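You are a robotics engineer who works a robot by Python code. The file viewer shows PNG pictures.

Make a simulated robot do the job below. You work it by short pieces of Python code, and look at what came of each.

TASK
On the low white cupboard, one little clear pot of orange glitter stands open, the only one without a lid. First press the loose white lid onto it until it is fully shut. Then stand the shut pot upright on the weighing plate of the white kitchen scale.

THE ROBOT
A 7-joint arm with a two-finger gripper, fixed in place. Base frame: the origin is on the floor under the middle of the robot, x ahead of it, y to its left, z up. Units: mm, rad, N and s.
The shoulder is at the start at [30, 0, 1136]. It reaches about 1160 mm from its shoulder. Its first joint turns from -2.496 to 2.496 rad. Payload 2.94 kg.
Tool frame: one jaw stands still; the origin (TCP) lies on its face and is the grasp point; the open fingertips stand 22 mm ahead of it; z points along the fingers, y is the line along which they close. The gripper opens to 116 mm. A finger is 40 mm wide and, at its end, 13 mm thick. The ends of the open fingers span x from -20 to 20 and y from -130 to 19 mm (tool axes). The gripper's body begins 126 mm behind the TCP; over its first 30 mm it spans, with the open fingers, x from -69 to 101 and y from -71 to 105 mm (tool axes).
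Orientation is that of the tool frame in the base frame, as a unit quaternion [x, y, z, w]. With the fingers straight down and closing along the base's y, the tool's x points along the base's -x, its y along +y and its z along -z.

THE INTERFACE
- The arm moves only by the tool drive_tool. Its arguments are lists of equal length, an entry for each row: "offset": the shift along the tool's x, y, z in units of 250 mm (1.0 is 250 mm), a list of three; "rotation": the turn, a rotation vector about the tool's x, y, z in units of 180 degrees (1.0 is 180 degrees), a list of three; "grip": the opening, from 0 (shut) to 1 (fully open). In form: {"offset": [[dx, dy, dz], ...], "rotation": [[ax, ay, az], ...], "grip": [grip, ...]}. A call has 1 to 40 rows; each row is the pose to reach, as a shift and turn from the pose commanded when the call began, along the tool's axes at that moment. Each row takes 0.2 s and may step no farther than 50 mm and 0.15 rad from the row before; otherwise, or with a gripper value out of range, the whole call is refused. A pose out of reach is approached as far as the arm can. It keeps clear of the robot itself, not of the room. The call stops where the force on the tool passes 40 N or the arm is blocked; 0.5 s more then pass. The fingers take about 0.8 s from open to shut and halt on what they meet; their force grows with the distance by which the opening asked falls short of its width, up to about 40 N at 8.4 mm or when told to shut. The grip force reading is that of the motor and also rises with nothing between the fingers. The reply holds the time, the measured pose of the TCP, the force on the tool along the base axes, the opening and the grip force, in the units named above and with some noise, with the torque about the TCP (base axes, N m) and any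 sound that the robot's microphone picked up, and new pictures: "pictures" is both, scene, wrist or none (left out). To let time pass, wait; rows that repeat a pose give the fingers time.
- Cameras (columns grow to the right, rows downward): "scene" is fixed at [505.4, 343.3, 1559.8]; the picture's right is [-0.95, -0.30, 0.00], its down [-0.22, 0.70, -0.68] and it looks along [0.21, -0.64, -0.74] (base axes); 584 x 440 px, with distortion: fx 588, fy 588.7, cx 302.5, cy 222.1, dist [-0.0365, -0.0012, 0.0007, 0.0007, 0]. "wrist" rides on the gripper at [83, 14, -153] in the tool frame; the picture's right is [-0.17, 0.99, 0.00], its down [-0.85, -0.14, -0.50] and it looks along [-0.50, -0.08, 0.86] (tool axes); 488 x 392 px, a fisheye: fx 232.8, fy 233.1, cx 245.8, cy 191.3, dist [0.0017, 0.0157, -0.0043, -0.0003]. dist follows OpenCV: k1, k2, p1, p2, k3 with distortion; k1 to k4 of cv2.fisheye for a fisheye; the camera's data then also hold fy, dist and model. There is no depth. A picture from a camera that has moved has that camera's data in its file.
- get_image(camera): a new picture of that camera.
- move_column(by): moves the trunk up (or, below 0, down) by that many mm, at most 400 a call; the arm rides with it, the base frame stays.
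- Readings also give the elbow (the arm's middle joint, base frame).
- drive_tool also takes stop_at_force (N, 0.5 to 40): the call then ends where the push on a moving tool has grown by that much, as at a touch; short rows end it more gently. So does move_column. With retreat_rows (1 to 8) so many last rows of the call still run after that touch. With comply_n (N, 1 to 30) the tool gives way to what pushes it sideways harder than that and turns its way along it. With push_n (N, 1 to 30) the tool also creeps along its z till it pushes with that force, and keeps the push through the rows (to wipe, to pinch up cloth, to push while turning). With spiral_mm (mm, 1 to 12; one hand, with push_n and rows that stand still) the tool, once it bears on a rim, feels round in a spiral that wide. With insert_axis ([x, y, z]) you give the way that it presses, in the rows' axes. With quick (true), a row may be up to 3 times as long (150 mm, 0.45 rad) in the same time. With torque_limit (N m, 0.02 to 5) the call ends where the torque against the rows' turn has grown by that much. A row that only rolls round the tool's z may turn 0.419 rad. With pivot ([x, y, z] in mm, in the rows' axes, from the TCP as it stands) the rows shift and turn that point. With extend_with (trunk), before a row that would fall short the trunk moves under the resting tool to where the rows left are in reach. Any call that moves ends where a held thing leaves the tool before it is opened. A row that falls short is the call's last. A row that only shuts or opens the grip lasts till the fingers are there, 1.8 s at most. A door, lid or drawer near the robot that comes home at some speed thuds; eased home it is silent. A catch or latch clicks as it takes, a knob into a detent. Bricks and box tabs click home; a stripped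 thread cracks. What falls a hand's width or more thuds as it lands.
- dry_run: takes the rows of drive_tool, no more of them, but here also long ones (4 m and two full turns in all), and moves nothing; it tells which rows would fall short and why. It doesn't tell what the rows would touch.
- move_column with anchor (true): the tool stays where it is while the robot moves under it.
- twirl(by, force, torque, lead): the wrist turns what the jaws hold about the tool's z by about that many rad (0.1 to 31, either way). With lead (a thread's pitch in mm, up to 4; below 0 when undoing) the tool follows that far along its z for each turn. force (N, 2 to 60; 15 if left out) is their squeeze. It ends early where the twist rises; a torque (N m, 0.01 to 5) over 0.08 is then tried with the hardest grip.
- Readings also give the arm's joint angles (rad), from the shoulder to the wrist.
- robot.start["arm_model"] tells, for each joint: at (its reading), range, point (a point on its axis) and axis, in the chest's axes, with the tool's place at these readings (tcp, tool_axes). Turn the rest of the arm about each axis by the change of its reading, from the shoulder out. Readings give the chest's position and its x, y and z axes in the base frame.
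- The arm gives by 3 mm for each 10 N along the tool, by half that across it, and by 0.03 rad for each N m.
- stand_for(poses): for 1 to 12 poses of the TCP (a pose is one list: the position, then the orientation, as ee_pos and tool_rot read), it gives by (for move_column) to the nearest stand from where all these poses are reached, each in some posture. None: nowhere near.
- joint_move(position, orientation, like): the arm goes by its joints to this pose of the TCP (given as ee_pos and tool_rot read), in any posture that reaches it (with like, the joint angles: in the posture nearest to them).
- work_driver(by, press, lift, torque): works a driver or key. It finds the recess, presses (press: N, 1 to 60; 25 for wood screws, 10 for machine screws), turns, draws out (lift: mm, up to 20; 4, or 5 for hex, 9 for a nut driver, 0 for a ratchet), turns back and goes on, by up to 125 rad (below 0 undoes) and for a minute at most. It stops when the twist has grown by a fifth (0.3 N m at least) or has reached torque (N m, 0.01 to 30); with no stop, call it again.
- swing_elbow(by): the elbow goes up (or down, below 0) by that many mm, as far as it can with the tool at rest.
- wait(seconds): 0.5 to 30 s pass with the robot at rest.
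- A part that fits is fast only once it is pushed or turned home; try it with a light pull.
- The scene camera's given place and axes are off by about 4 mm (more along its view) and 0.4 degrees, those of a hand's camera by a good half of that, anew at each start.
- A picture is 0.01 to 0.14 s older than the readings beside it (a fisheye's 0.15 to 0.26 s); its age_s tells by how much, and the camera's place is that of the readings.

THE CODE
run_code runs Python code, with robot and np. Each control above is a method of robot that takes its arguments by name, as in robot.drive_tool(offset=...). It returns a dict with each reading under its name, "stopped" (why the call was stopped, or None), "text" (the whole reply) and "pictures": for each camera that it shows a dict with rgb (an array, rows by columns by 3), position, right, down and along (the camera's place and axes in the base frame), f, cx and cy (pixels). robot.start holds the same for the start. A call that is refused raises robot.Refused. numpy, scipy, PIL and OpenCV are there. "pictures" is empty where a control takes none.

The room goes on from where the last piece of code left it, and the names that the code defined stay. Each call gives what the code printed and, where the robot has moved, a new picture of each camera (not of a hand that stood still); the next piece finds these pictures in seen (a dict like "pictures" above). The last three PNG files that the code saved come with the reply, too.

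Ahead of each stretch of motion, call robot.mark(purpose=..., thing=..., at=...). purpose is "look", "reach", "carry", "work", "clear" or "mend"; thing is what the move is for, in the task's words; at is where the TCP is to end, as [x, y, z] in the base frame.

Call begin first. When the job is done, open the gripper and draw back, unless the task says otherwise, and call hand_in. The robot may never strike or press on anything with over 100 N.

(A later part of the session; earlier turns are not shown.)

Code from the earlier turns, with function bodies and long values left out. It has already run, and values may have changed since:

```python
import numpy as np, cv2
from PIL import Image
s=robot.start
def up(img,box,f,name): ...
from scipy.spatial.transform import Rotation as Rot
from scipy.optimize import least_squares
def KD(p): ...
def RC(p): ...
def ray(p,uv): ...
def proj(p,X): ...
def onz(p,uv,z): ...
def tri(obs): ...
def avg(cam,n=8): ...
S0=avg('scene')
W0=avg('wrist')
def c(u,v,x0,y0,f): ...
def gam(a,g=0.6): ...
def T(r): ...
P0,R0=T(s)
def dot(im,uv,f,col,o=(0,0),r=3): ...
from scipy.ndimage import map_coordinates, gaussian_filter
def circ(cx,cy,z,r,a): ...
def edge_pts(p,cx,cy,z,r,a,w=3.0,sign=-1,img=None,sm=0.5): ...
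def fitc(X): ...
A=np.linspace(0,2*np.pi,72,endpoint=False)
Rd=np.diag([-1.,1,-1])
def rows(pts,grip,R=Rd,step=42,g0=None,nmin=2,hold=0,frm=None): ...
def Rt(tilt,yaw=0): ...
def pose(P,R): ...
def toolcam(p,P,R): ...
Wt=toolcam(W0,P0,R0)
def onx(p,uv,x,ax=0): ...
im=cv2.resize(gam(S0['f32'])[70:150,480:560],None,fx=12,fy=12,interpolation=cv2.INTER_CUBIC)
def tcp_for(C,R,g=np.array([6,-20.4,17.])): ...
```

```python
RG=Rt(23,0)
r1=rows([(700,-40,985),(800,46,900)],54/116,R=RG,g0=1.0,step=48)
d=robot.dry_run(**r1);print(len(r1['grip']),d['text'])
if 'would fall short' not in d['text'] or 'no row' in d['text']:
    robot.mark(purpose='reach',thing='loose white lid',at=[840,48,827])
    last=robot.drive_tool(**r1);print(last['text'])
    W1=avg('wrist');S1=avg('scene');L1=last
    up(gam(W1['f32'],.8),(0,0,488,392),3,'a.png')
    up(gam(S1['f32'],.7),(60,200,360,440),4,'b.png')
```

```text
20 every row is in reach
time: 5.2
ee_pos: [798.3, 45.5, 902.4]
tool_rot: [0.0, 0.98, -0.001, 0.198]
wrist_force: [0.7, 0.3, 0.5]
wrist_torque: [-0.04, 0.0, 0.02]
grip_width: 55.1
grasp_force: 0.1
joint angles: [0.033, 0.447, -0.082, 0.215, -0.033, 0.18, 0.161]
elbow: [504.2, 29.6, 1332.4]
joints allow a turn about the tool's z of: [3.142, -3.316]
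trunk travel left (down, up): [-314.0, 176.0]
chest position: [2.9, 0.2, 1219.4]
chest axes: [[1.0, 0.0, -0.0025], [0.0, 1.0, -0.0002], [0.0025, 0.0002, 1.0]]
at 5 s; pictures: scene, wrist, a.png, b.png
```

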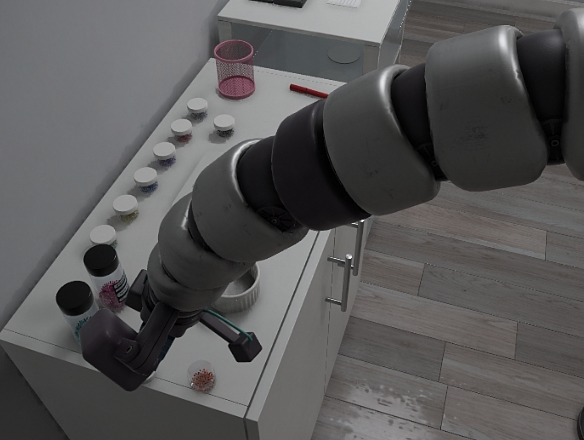

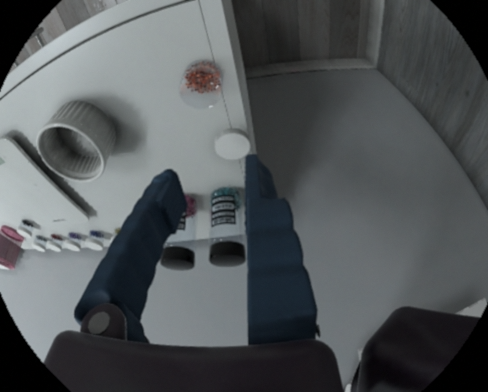

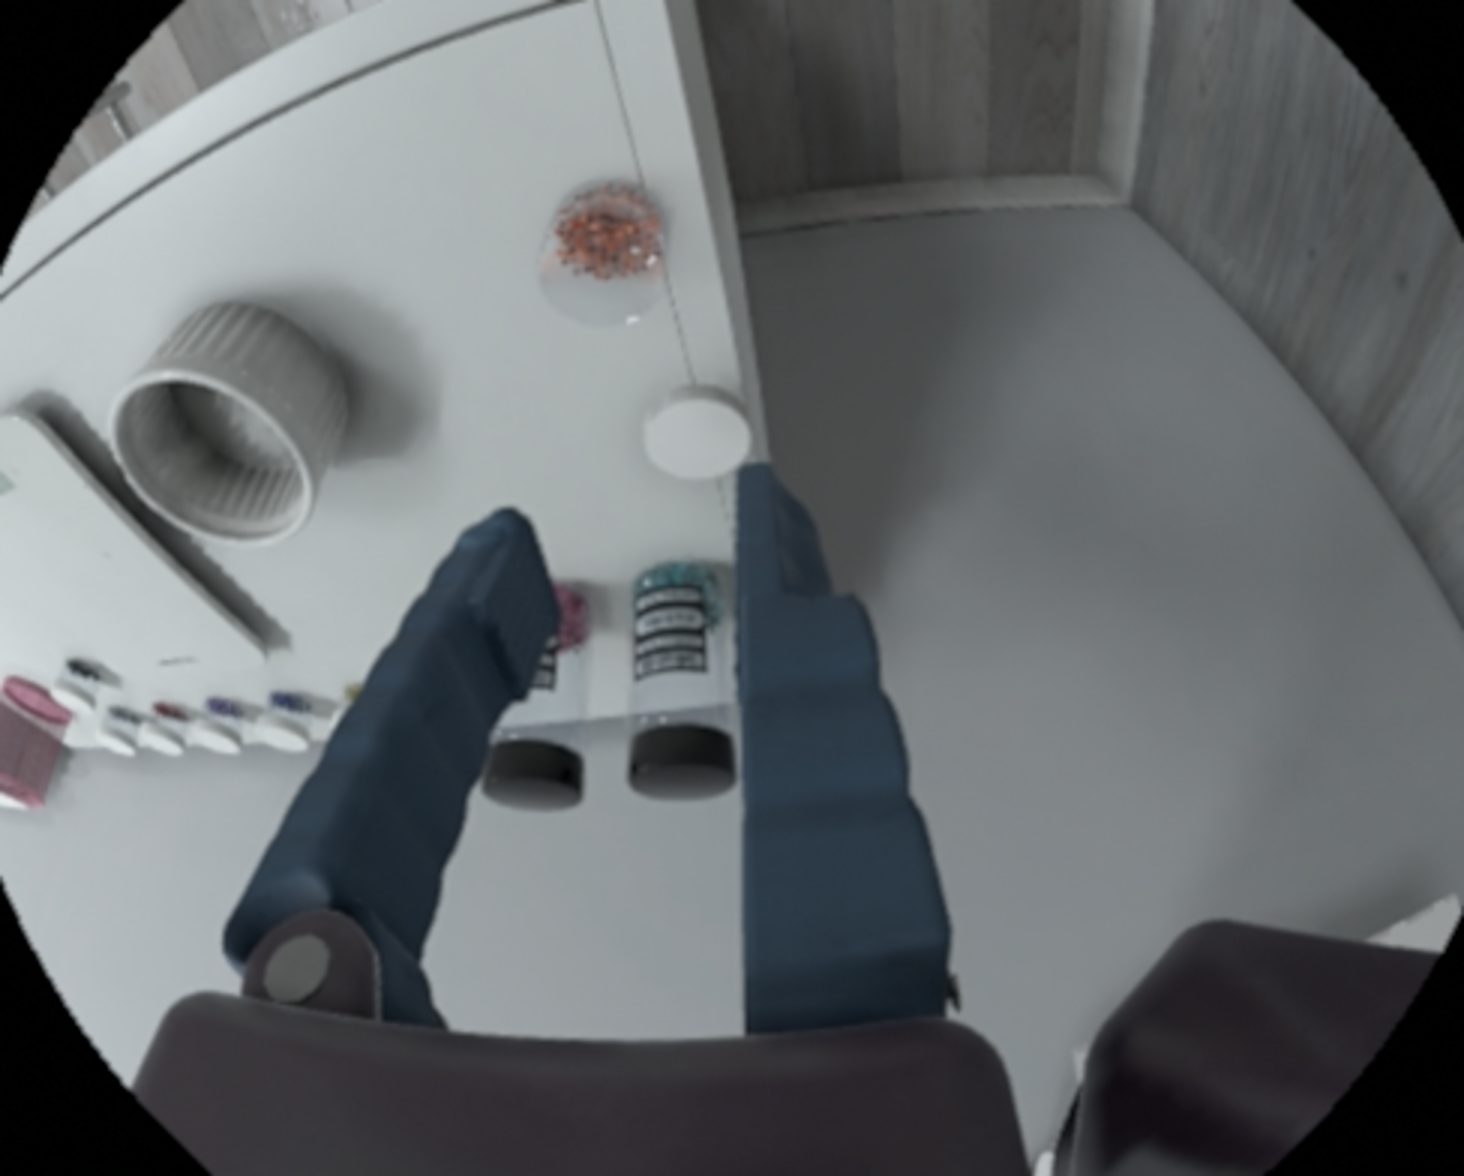

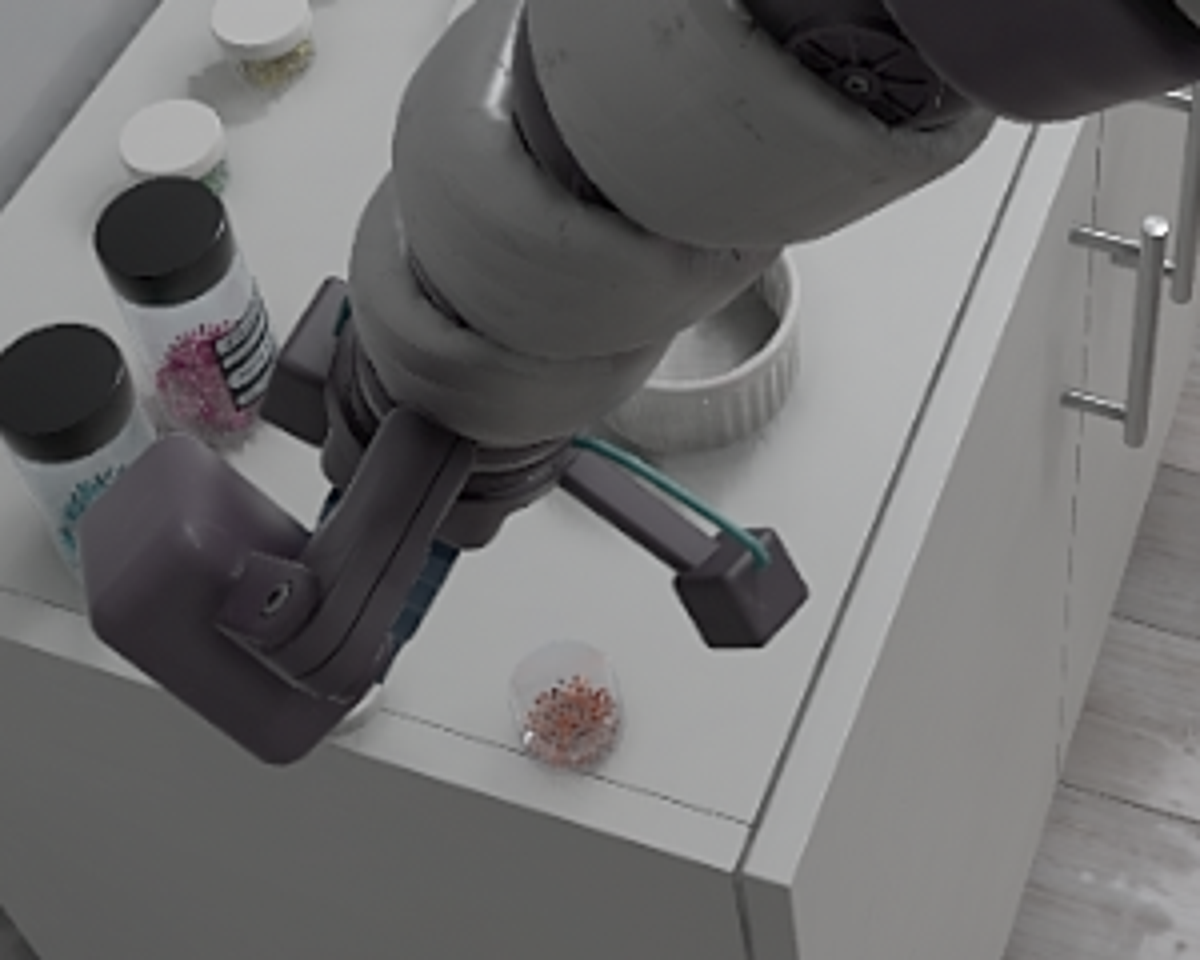

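```python
P1,R1=T(L1)
print(W1['position'],toolcam(W1,P1,R1)['position'])
for n,uv in [('mtip',(508,508)),('mtipin',(524,518)),('mpad1',(508,537)),('mpad2',(480,600)),('ftip',(740,466)),('ftip2',(770,464))]:
    print(n,[np.round(onx(Wt,c(*uv,0,0,3),x),1) for x in (10,15,20,25)])
for n,uv in [('mpad3',(560,618)),('mpad4',(524,697))]:
    print(n,[np.round(onx(Wt,c(*uv,0,0,3),x),1) for x in (-10,-15,-20,-25)])
for z in (805,810,815):
    X=onz(W1,c(697,437,0,0,3),z)
    uv,st=edge_pts(W1,X[0],X[1],z,20.5,A)
    print(z,fitc(onz(W1,uv[st>0],z)))
def st_(a,lo,hi): return np.clip((a-lo)*255/(hi-lo),0,255).astype(np.uint8)
up(st_(W1['f32'],70,190),(165,45,275,170),9,'a.png')
up(gam(W1['f32']*2.5,.8),(130,140,290,260),7,'b.png')
```

```text
[ 664.6   62.6 1009.6] [  81.58731829   16.83680464 -150.73145492]
mtip [array([ 10. , -69.1,  32.2]), array([ 15. , -63.3,  19.4]), array([ 20. , -57.6,   6.6]), array([ 25. , -51.8,  -6.3])]
mtipin [array([ 10. , -60.7,  22.1]), array([ 15. , -55.5,  10. ]), array([ 20. , -50.4,  -2.2]), array([ 25. , -45.2, -14.3])]
mpad1 [array([ 10. , -62.2,  10.7]), array([ 15. , -57. ,  -0.6]), array([ 20. , -51.7, -12. ]), array([ 25. , -46.4, -23.3])]
mpad2 [array([ 10. , -59.3, -22.3]), array([ 15. , -54.3, -31.3]), array([ 20. , -49.2, -40.4]), array([ 25. , -44.1, -49.5])]
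ftip [array([10. ,  2.2, 33.8]), array([15. ,  3.1, 20.9]), array([20. ,  3.9,  8. ]), array([25. ,  4.7, -5. ])]
ftip2 [array([10. , 10.9, 31.8]), array([15. , 11.1, 19. ]), array([20. , 11.3,  6.2]), array([25. , 11.5, -6.6])]
mpad3 [array([-10. , -49.8,  -2.4]), array([-15. , -53.2,   5.8]), array([-20. , -56.7,  14. ]), array([-25. , -60.1,  22.2])]
mpad4 [array([-10. , -51.6, -34.8]), array([-15. , -55.1, -28.3]), array([-20. , -58.7, -21.9]), array([-25. , -62.2, -15.5])]
805 (array([844.46967076,  31.26733974,  20.75226719]), np.float64(0.3857810178238489))
810 (array([840.07992615,  32.0522088 ,  20.25924917]), np.float64(0.4028957610722353))
815 (array([835.7038094 ,  32.83001239,  19.75458345]), np.float64(0.4376175757373705))
at 5 s; pictures: a.png, b.png
```

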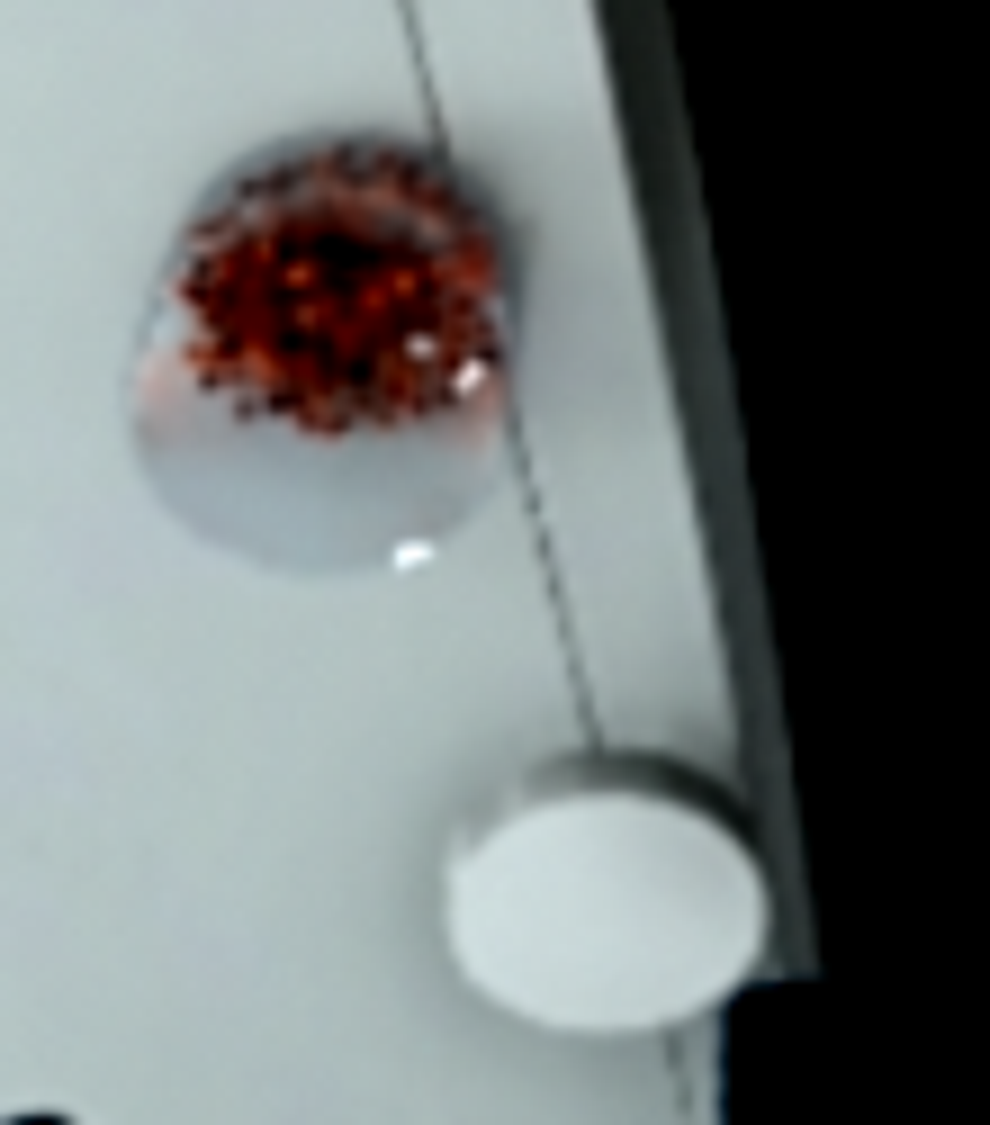

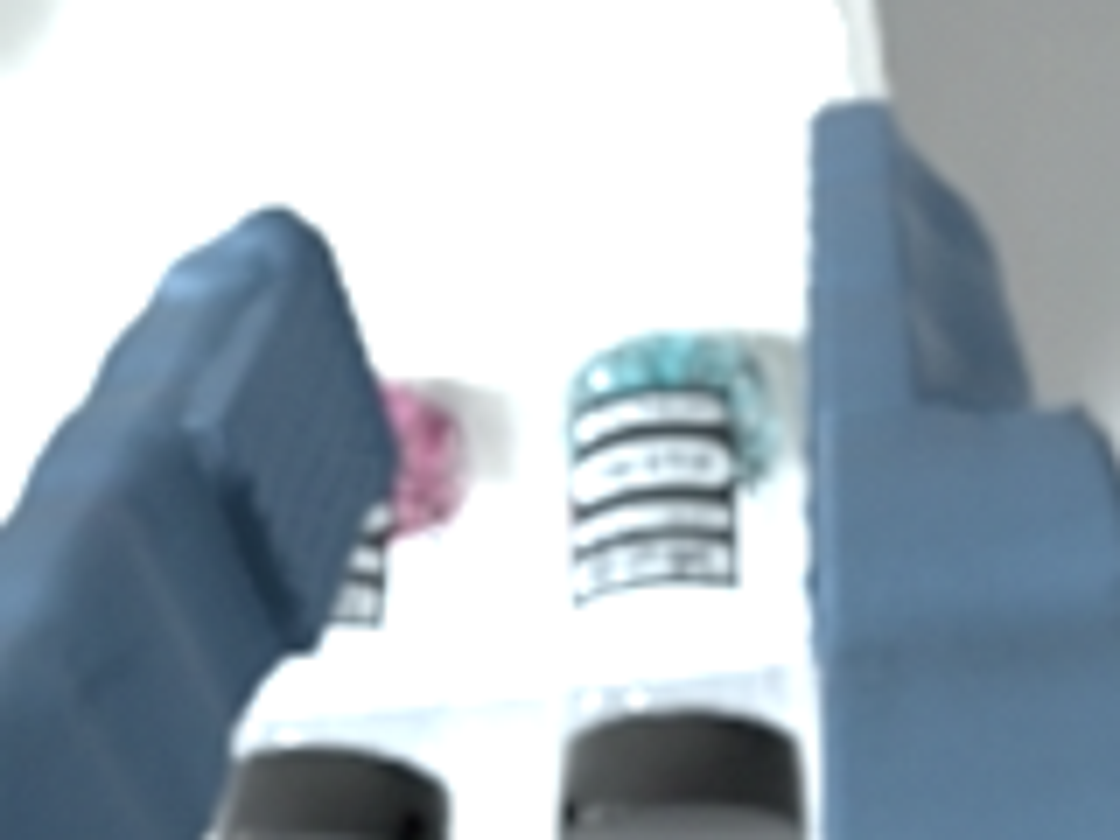

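```python
W1=avg('wrist',24);print(W1['position'])
def crop(p,box,f,lo,hi,g=1,sharp=0):
    x0,y0,x1,y1=box; a=p['f32']
    if sharp: a=a+sharp*(a-cv2.GaussianBlur(a,(0,0),1.3))
    a=cv2.resize(a[y0:y1,x0:x1],None,fx=f,fy=f,interpolation=cv2.INTER_CUBIC)
    return (255*np.clip((a-lo)/(hi-lo),0,1)**g).astype(np.uint8).copy()
a=crop(W1,(135,160,195,250),11,15,75,1,1);b=crop(W0,(72,180,132,270),11,20,100,1,1)
Image.fromarray(np.hstack([a,b])).save('a.png')
for v in range(158,225,6):
    row=W1['f32'][v,238:254].mean(1); g=-np.gradient(row); i=np.argmax(g); u=238+i+(g[i+1]-g[i-1])/(2*(2*g[i]-g[i+1]-g[i-1]))
    print(v,round(u,2),np.round(onx(Wt,(u,v),16),1))
```

```text
[ 664.6   62.6 1009.6]
158 245.01 [16.   2.2 12.4]
164 244.88 [16.   2.1  0.9]
170 244.84 [16.   2.2 -9.3]
176 244.65 [ 16.    2.1 -18.5]
182 244.27 [ 16.    1.9 -26.7]
188 244.64 [ 16.    2.2 -34.3]
194 245.0 [ 16.    2.4 -41.2]
200 244.58 [ 16.    2.2 -47.5]
206 244.49 [ 16.    2.2 -53.3]
212 244.17 [ 16.    2.1 -58.6]
218 244.81 [ 16.    2.4 -63.7]
224 244.3 [ 16.    2.2 -68.3]
at 5 s; pictures: a.png
```

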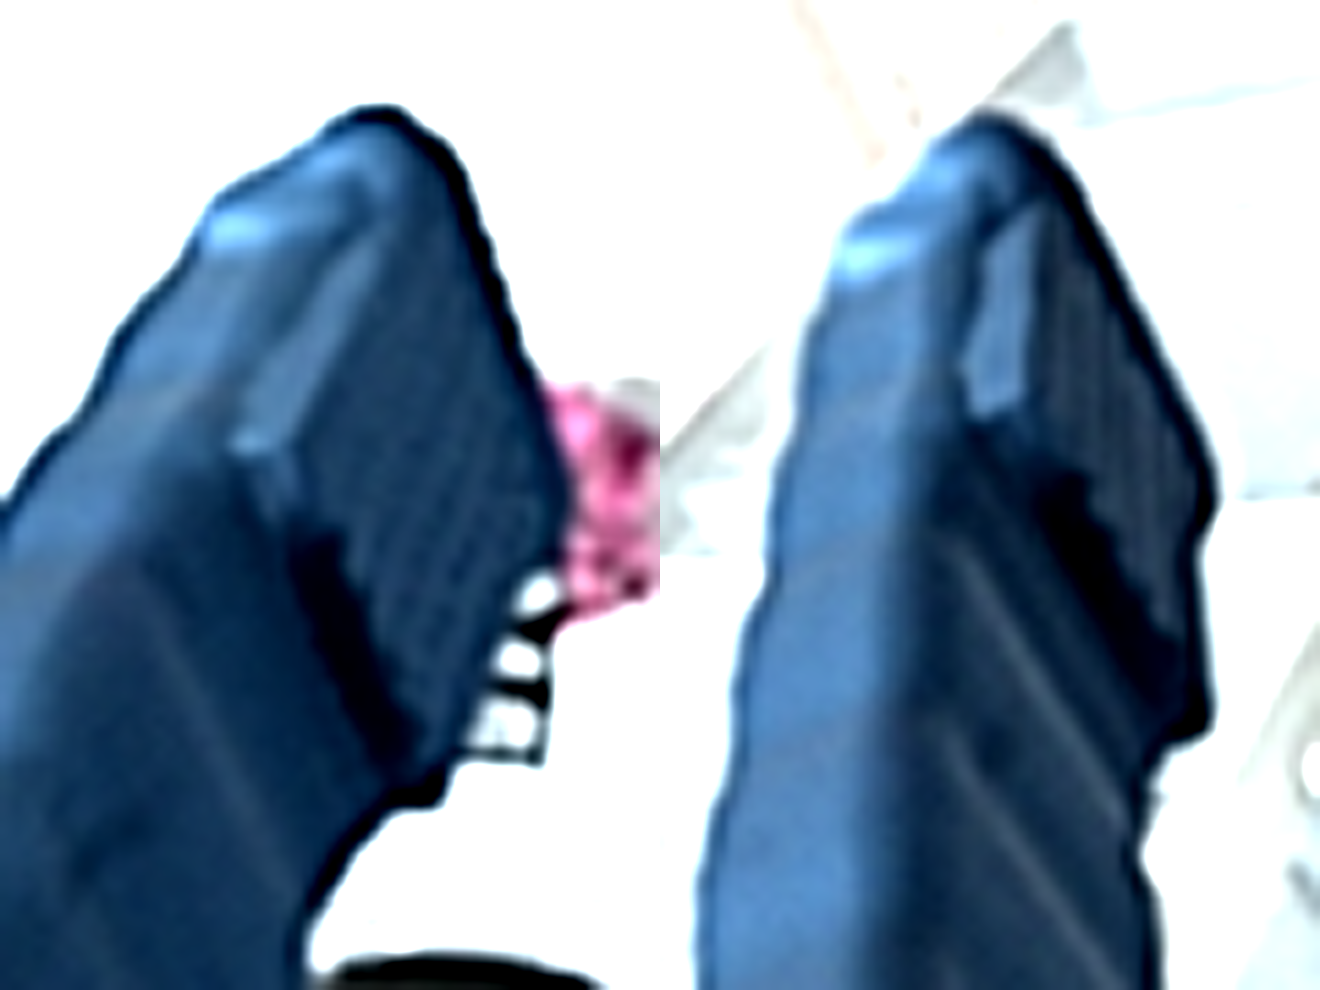

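```python
cor={'apex':((380,103),(990,108)),'ntop':((290,450),(1025,405)),'nback':((238,440),(975,405)),'nlow':((385,235),(1040,205)),'ftip':((572,500),(1220,480)),'ftop':((445,795),(1212,725)),'knuck':((205,215),(840,235)),'ntip':((458,158),(1068,178))}
U1=np.array([c(*a,135,160,11) for a,b in cor.values()]);U0=np.array([c(b[0]-660,b[1],72,180,11) for a,b in cor.values()])
pu=c(296,967,0,0,3)
def rotj(X,pv,a): return (X-pv)@Rot.from_rotvec([a,0,0]).as_matrix().T+pv
def f(q):
    pv=onx(Wt,pu,q[0]);X=q[2:].reshape(-1,3)
    return np.r_[(proj(Wt,X)-U1).ravel(),(proj(Wt,rotj(X,pv,q[1]))-U0).ravel(),(X[1,0]+X[5,0])*.5,(X[4,0]+X[7,0])*.3,(X[4,1:]-X[7,1:])*.2,(X[1,1:]-X[5,1:])*.2,(X[1,0]-X[3,0])*.3]
X0=np.array([onx(Wt,u,-16 if k[0]=='f' else 16) for k,u in zip(cor,U1)])
r=least_squares(f,np.r_[25,.45,X0.ravel()]);print(r.x[:2],np.std(r.fun));pv=onx(Wt,pu,r.x[0]);print(pv)
XJ=r.x[2:].reshape(-1,3)
for k,x in zip(cor,XJ): print(k,x.round(1),rotj(x,pv,r.x[1]).round(1),rotj(x,pv,-.1).round(1),rotj(x,pv,-.41).round(1))
```

```text
[15.99765589  0.48951006] 0.3899922647128368
[  15.99765589  -53.92024111 -120.71343101]
apex [ 22.3 -55.1   1.2] [  22.3 -112.3  -13.7] [ 22.3 -42.9   0.7] [22.3 -6.4 -8.4]
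ntop [ 14.4 -53.6 -31.5] [ 14.4 -95.6 -41.8] [ 14.4 -44.7 -31.9] [ 14.4 -18.  -39. ]
nback [ 15.6 -56.6 -31.5] [ 15.6 -98.3 -43.3] [ 15.6 -47.7 -31.7] [ 15.6 -20.9 -37.8]
nlow [ 17.9 -52.2 -10.5] [  17.9 -104.2  -22.7] [ 17.9 -41.2 -11.3] [ 17.9  -8.5 -20.3]
ftip [-15.  -53.    6.3] [ -15.  -112.8   -8.2] [-15.  -40.4   5.5] [-15.   -2.5  -4.6]
ftop [-14.  -53.8 -29.6] [-14.  -96.7 -40.3] [-14.  -44.7 -30.1] [-14.  -17.5 -37.2]
knuck [ 19.3 -68.3  -4.3] [  19.3 -121.3  -24.7] [ 19.3 -56.6  -3.5] [ 19.3 -20.7  -8.3]
ntip [ 13.9 -53.2   6.9] [  13.9 -113.3   -7.8] [ 13.9 -40.5   6.2] [13.9 -2.4 -3.9]
at 5 s; pictures: none, as the robot has not moved
```

```python
Rch=np.array(s['chest axes']).T; Rt0=Rch@np.array(s['arm_model']['tool_axes']).T
print(Rt0.round(4),R0.round(4))
u_,_,v_=np.linalg.svd(Rt0);Rt0=u_@v_
Rm=Rt0.T@RC(W0); pm=np.array([83,14,-153.])
def tool_of(p):
    R=RC(p)@Rm.T; return p['position']-R@pm,R
for p in (W0,W1):
    P,R=tool_of(p);print(P.round(1),Rot.from_matrix(R@RG.T).as_rotvec().round(4))
def line_pts(p,A_,B_,n,w=4,sign=-1,dark=False):
    g=gaussian_filter(p['f32'].mean(2),.5);A_=np.array(A_,float);B_=np.array(B_,float)
    t=(B_-A_)/np.linalg.norm(B_-A_);nn=np.array([t[1],-t[0]]);out=[]
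    for a in np.linspace(0,1,n):
        uv=A_+(B_-A_)*a+np.linspace(-w,w,81)[:,None]*nn
        v=map_coordinates(g,[uv[:,1],uv[:,0]],order=3)
        out.append(uv[np.argmin(v) if dark else np.argmax(np.gradient(v)*sign)])
    return np.array(out)
E1=line_pts(W1,c(666,10,0,0,3),c(737,350,0,0,3),8)
G1=line_pts(W1,c(600,10,0,0,3),c(692,375,0,0,3),8,w=2.5,dark=True)
print(onz(W1,E1,800).round(1));print(onz(W1,G1,800).round(1))
E0=line_pts(S0,c(20,1027,0,0,3),c(720,1248,0,0,3),8,sign=1)
print(onz(S0,E0,800).round(1))
# lid foot
for z in (799,800,801): print(z,onz(W1,[c(630,752,165,45,9),c(700,770,165,45,9)],z))
```

```text
[[-1.e+00  1.e-04  4.e-04]
 [ 0.e+00  1.e+00 -6.e-04]
 [-4.e-04 -6.e-04 -1.e+00]] [[-1.     0.    -0.002]
 [-0.     1.     0.002]
 [ 0.002  0.002 -1.   ]]
[ 413.5 -419.3 1018.5] [-6.00e-04  4.01e-01 -2.00e-04]
[800.7  48.  901.1] [-0.002   0.0008 -0.003 ]
[[687.9  52.6 800. ]
 [702.7  52.6 800. ]
 [718.1  52.6 800. ]
 [734.   52.5 800. ]
 [750.8  52.3 800. ]
 [768.6  52.4 800. ]
 [787.8  52.4 800. ]
 [808.7  52.3 800. ]]
[[683.7  34.9 800. ]
 [699.8  34.8 800. ]
 [716.5  34.7 800. ]
 [733.8  34.6 800. ]
 [752.2  34.9 800. ]
 [771.8  34.7 800. ]
 [793.   34.7 800. ]
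 [816.4  34.6 800. ]]
[[1066.3   42.3  800. ]
 [1007.5   42.6  800. ]
 [ 950.7   42.7  800. ]
 [ 895.7   42.5  800. ]
 [ 843.5   36.6  800. ]
 [ 790.4   43.1  800. ]
 [ 740.    43.1  800. ]
 [ 691.    43.1  800. ]]
799 [[822.85944702  38.54960851 799.        ]
 [827.52589222  46.62937325 799.        ]]
800 [[822.10797766  38.6638079  800.        ]
 [826.75226501  46.70520718 800.        ]]
801 [[821.3565083   38.77800729 801.        ]
 [825.97863779  46.78104112 801.        ]]
at 5 s; pictures: none, as the robot has not moved
```

```python
def now():
    return tool_of(robot.get_image(camera='wrist')['pictures']['wrist'])
print(robot.dry_run(**rows([(852,53,810)],54/116,R=RG,frm=now()))['text'])
last=robot.drive_tool(**rows([(835,53,880),(843,54,848)],54/116,R=RG,frm=now(),step=22));print(last['text'])
W2=avg('wrist',16);print(tool_of(W2)[0],Rot.from_matrix(tool_of(W2)[1]@RG.T).as_rotvec())
up(gam(W2['f32'],.8),(0,0,488,392),3,'a.png')
```

```text
every row is in reach
time: 7.0
ee_pos: [842.9, 52.3, 847.5]
tool_rot: [0.001, 0.98, -0.001, 0.199]
wrist_force: [0.0, -0.2, 0.4]
wrist_torque: [0.01, 0.01, -0.01]
grip_width: 55.1
grasp_force: 0.0
joint angles: [0.028, 0.55, -0.073, 0.087, -0.087, 0.25, 0.169]
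elbow: [527.4, 31.5, 1243.7]
joints allow a turn about the tool's z of: [2.967, -3.142]
trunk travel left (down, up): [-314.0, 176.0]
chest position: [3.0, 0.2, 1219.4]
chest axes: [[1.0, 0.0, -0.0027], [0.0, 1.0, -0.0002], [0.0027, 0.0002, 1.0]]
[843.14353248  53.50890684 848.3074413 ] [-0.00196481  0.00010274 -0.00204246]
at 7 s; pictures: scene, wrist, a.png
```

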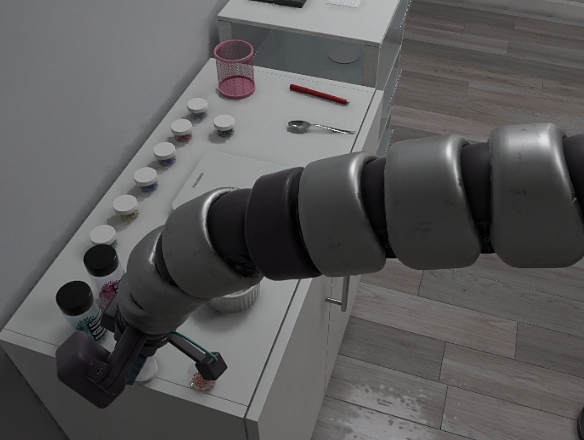

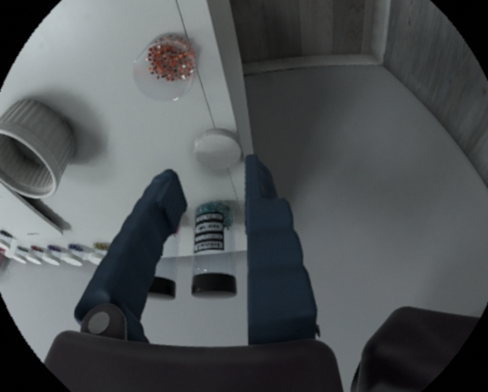

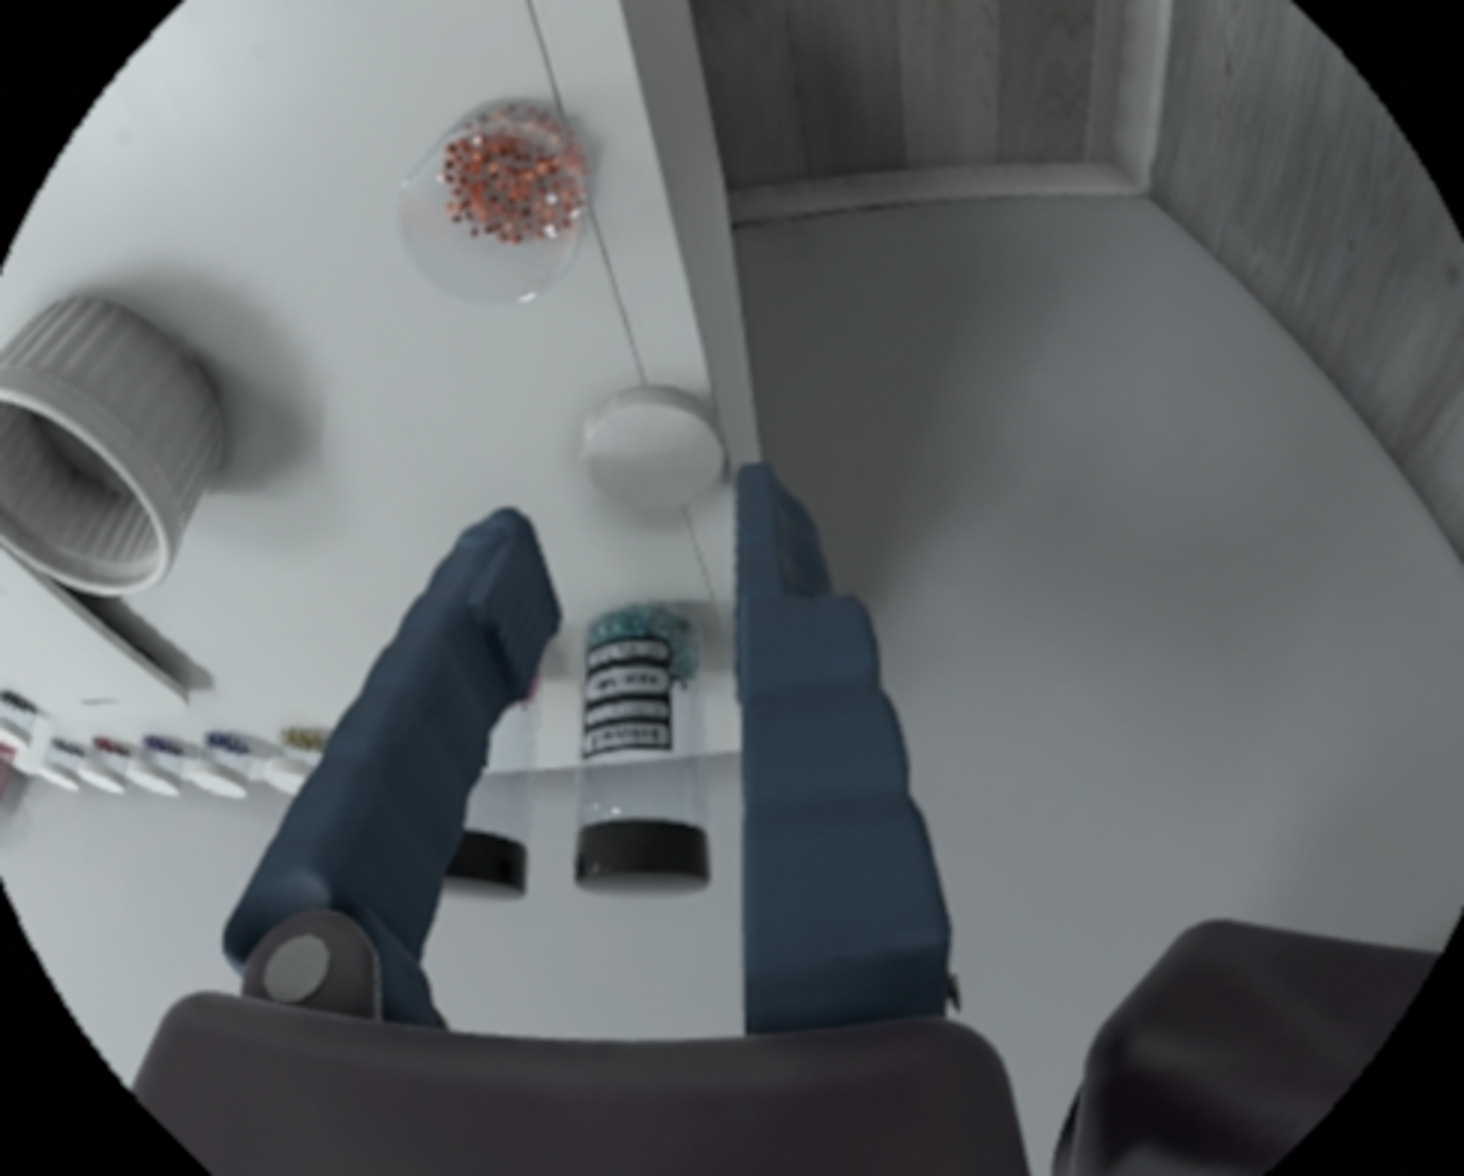

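```python
E2=line_pts(W2,c(622,10,0,0,3),c(706,360,0,0,3),8)
G2=line_pts(W2,c(531,10,0,0,3),c(642,370,0,0,3),8,w=2.5,dark=True)
for z in (795,800,805): print(z,[onz(p,e,z)[:,1].mean().round(2) for p,e in ((W1,E1),(W2,E2),(W1,G1),(W2,G2))])
print('seam/lid foot',tri([(W1,c(599,752,165,45,9)),(W2,c(647,385,0,0,3))]))
print('label',tri([(W1,c(706,672,0,0,3)),(W2,c(670,748,0,0,3))]))
def draw(p,box,f,lo,hi,circs,sharp=.7):
    im=crop(p,box,f,lo,hi,1,sharp)
    for (cx,cy,z,r),col in circs:
        for uv in proj(p,circ(cx,cy,z,r,A[::2])): dot(im,uv,f,col,box[:2],2)
    return im
cs=[((841.5,32,800,20.4),(255,0,0)),((841.5,32,808.6,20.4),(0,255,0))]
Image.fromarray(draw(W2,(120,20,260,185),8,60,190,cs)).save('a.png')
Image.fromarray(draw(W1,(165,45,275,170),9,60,190,cs)).save('b.png')
```

```text
795 [np.float64(52.24), np.float64(51.32), np.float64(34.06), np.float64(33.11)]
800 [np.float64(52.48), np.float64(51.83), np.float64(34.72), np.float64(34.19)]
805 [np.float64(52.72), np.float64(52.35), np.float64(35.39), np.float64(35.27)]
seam/lid foot (array([818.56044999,  35.38562081, 803.68244872]), [array([-0.  ,  0.02]), array([ 0.  , -0.03])])
label (array([923.28731197,  17.05116694, 861.96698844]), [array([-0.27, -0.12]), array([0.34, 0.16])])
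at 7 s; pictures: a.png, b.png
```

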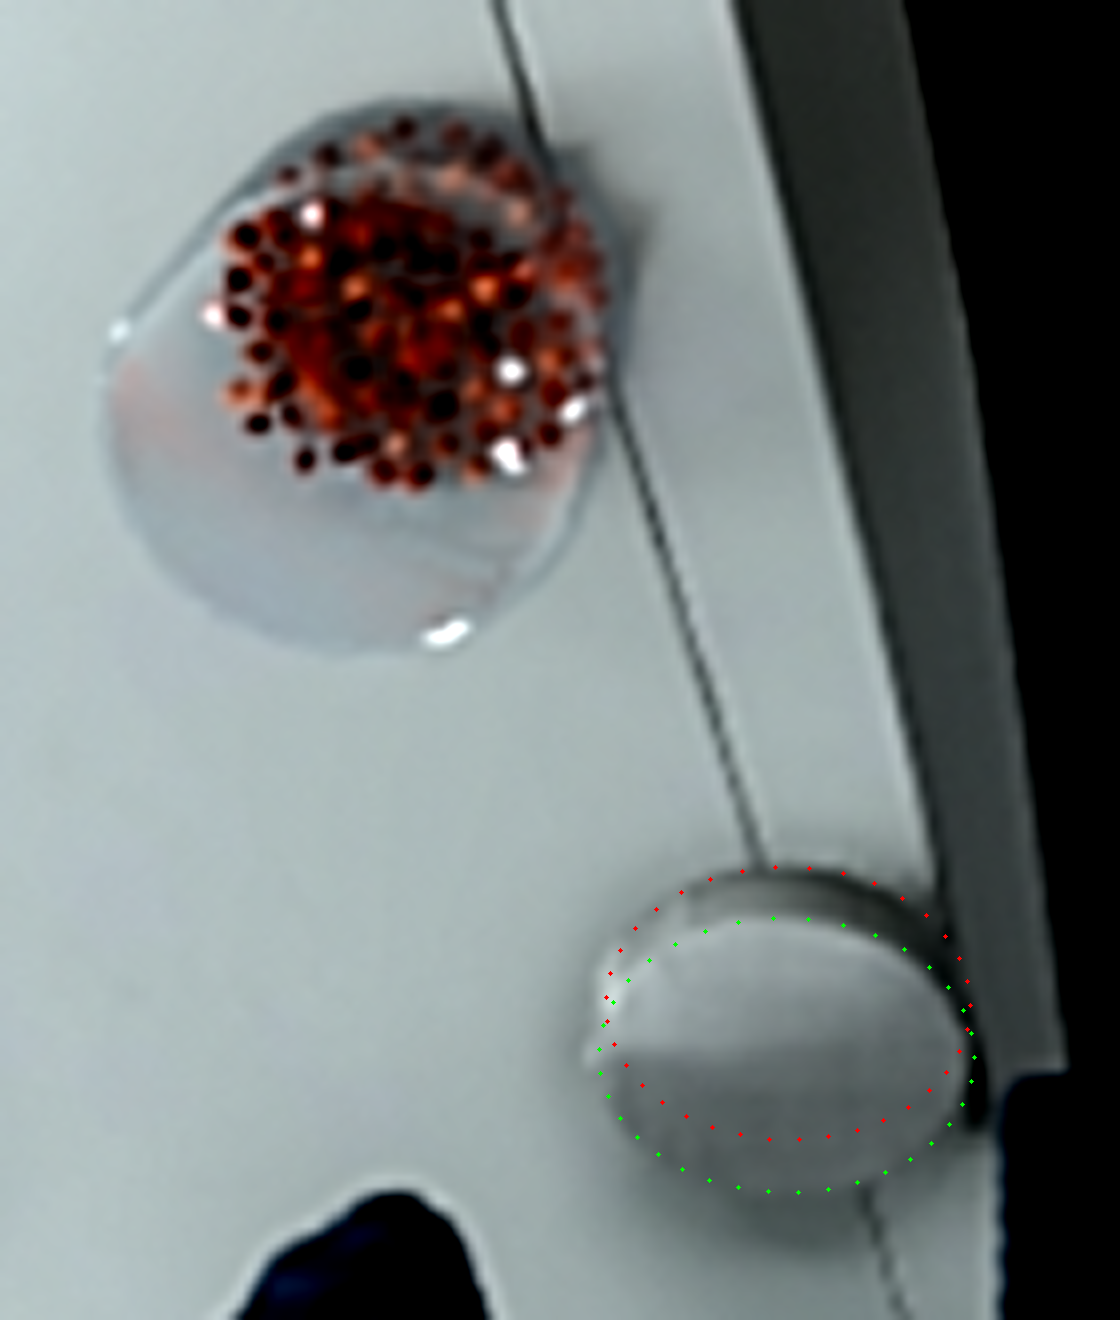

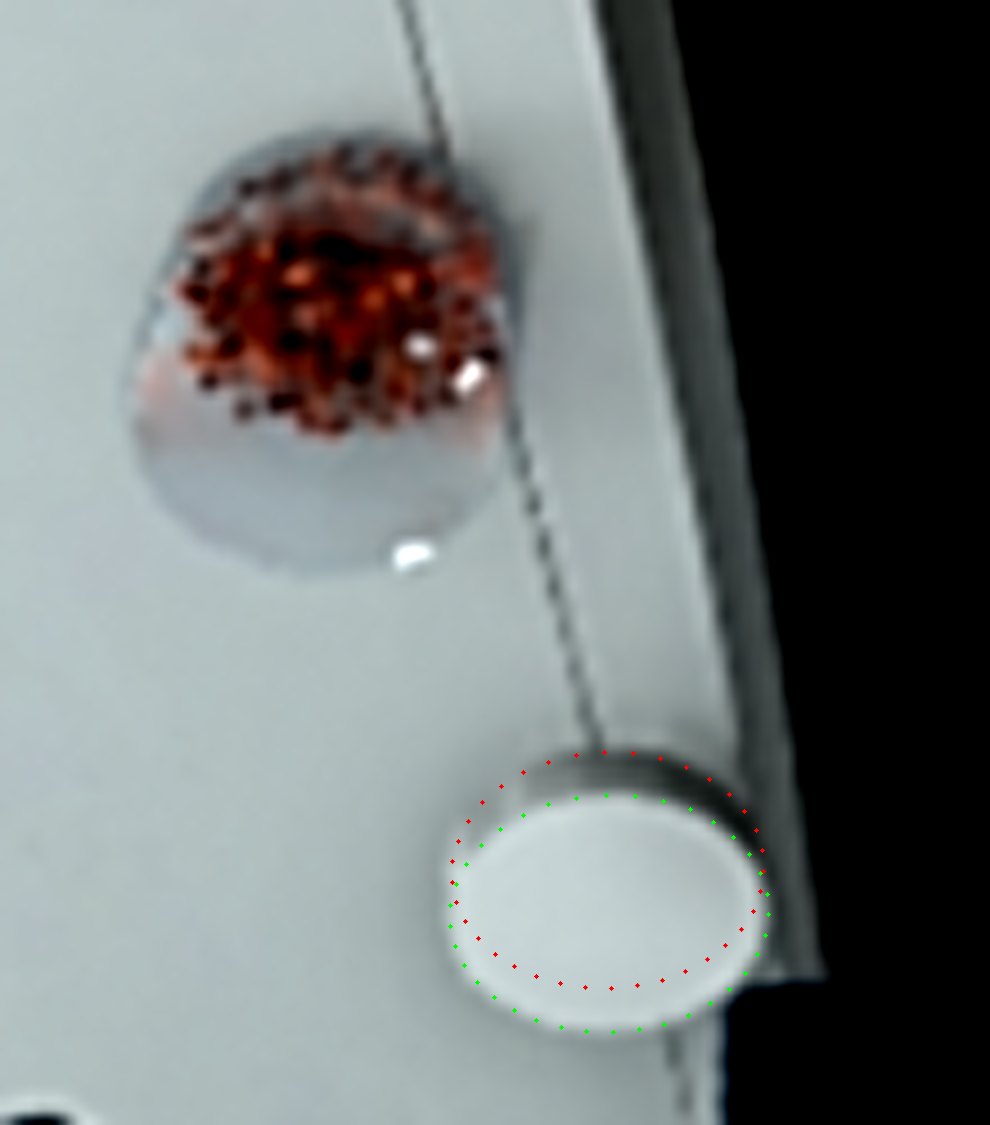

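```python
robot.mark(purpose='reach',thing='loose white lid',at=[849,53.5,815])
last=robot.drive_tool(**rows([(849,53.7,824)],54/116,R=RG,frm=now(),step=5),stop_at_force=3);print(last['text'])
W3=avg('wrist',16);S3=avg('scene');print(tool_of(W3)[0],Rot.from_matrix(tool_of(W3)[1]@RG.T).as_rotvec())
cs=[((841.5,31.6,800,20.7),(255,0,0)),((841.5,31.6,808.6,20.7),(0,255,0))]
Image.fromarray(draw(W3,(100,20,290,240),6,20,190,cs)).save('a.png')
Image.fromarray(crop(S3,(80,320,230,430),7,10,170,.7)).save('b.png')
```

```text
time: 9.6
ee_pos: [847.1, 51.6, 823.7]
tool_rot: [-0.003, 0.98, 0.001, 0.2]
wrist_force: [-0.6, -0.2, 0.1]
wrist_torque: [-0.01, 0.01, -0.02]
grip_width: 55.1
grasp_force: 0.1
joint angles: [0.033, 0.586, -0.073, 0.047, -0.093, 0.264, 0.15]
elbow: [528.9, 27.1, 1208.1]
joints allow a turn about the tool's z of: [2.967, -3.142]
trunk travel left (down, up): [-314.0, 176.0]
chest position: [3.1, 0.2, 1219.4]
chest axes: [[1.0, 0.0, -0.0027], [0.0, 1.0, -0.0002], [0.0027, 0.0002, 1.0]]
[848.56787602  52.17677608 823.4454651 ] [-0.00178065 -0.0045993   0.00636909]
at 10 s; pictures: scene, wrist, a.png, b.png
```

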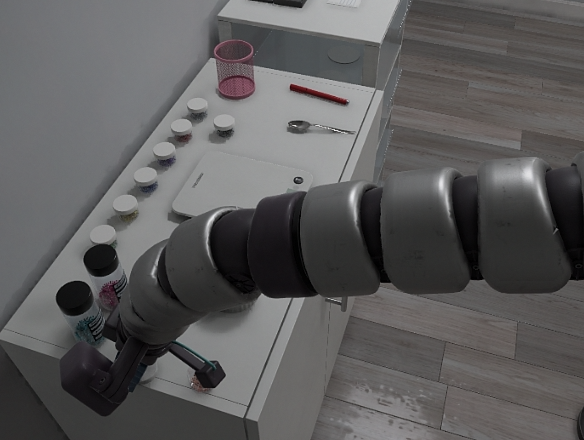

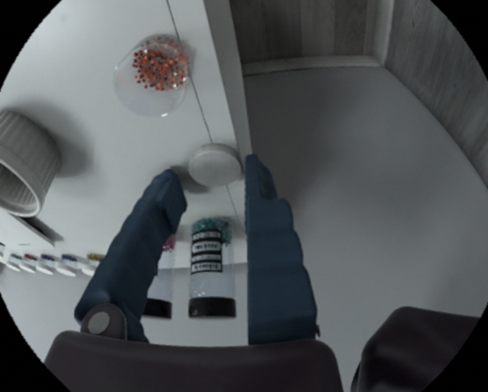

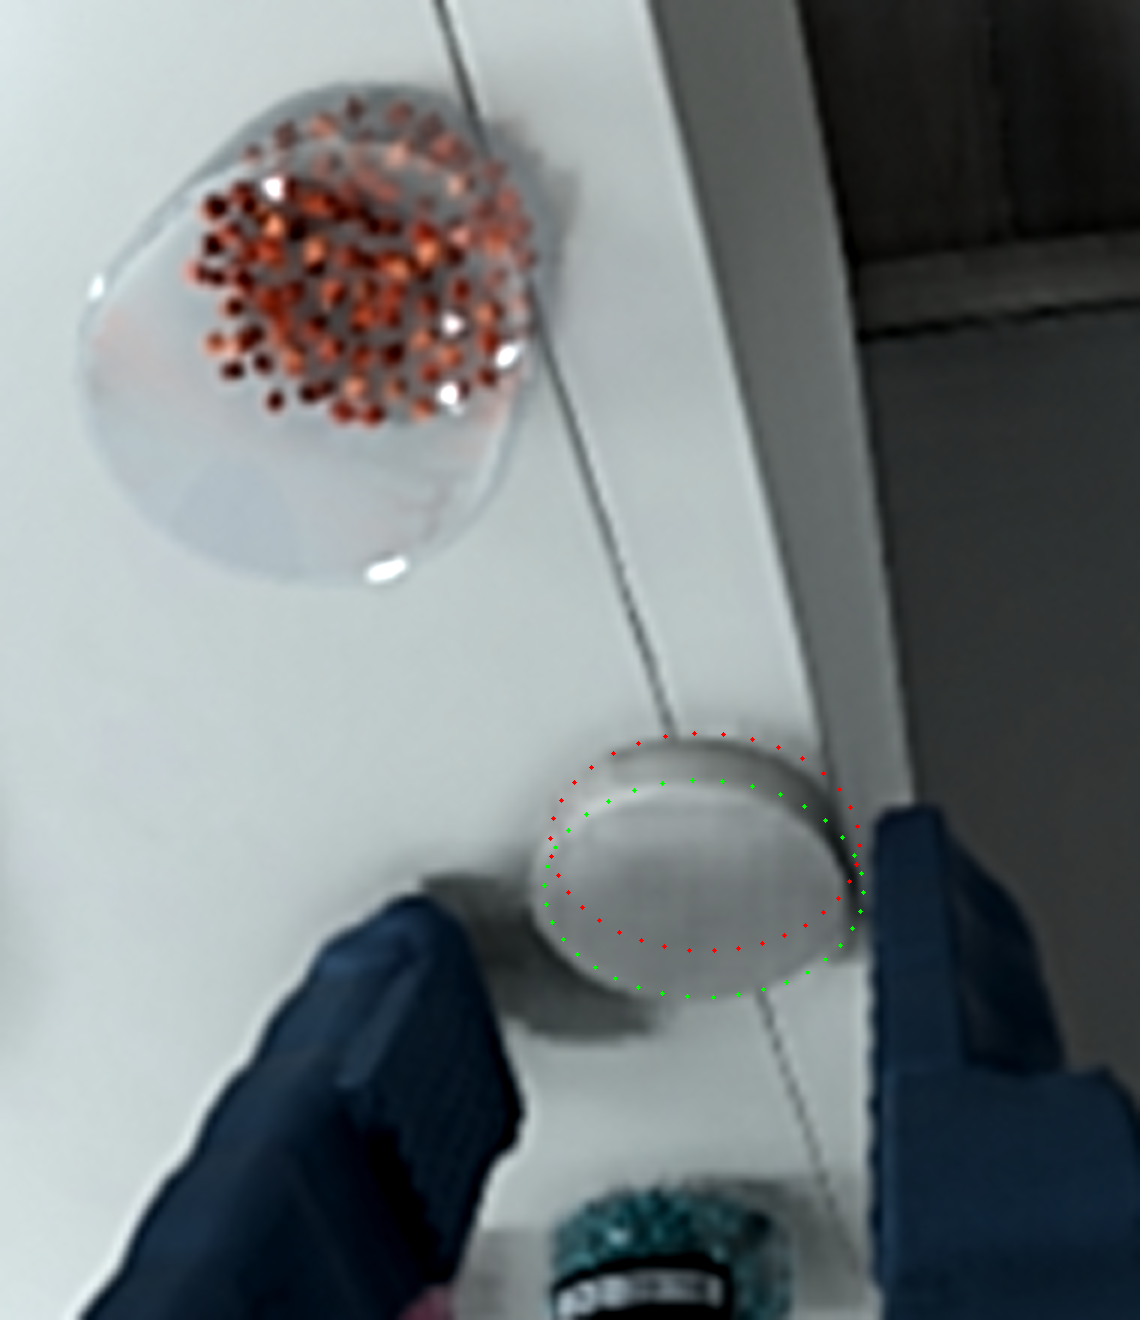

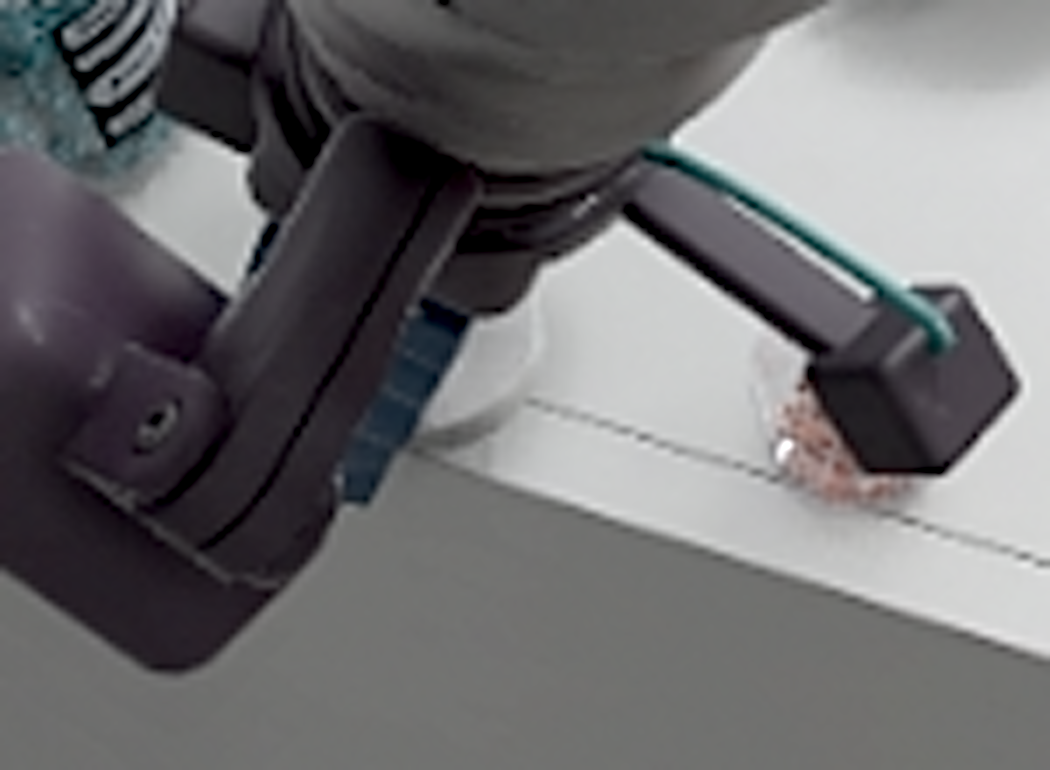

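```python
def chan(p): 
    a=p['f32']; return a[...,1]
for p,box,f,n in ((W3,(105,25,200,125),11,'a.png'),(W2,(125,25,205,110),13,'b.png')):
    lo,hi=np.percentile(p['f32'][box[1]:box[3],box[0]:box[2]],[22,99.5])
    Image.fromarray(crop(p,box,f,lo-15,hi+5,1,1)).save(n)
S0b=S0
Image.fromarray(crop(S0,(180,352,225,398),22,85,140,1,.5)).save('c.png')
```

```text
at 10 s; pictures: a.png, b.png, c.png
```

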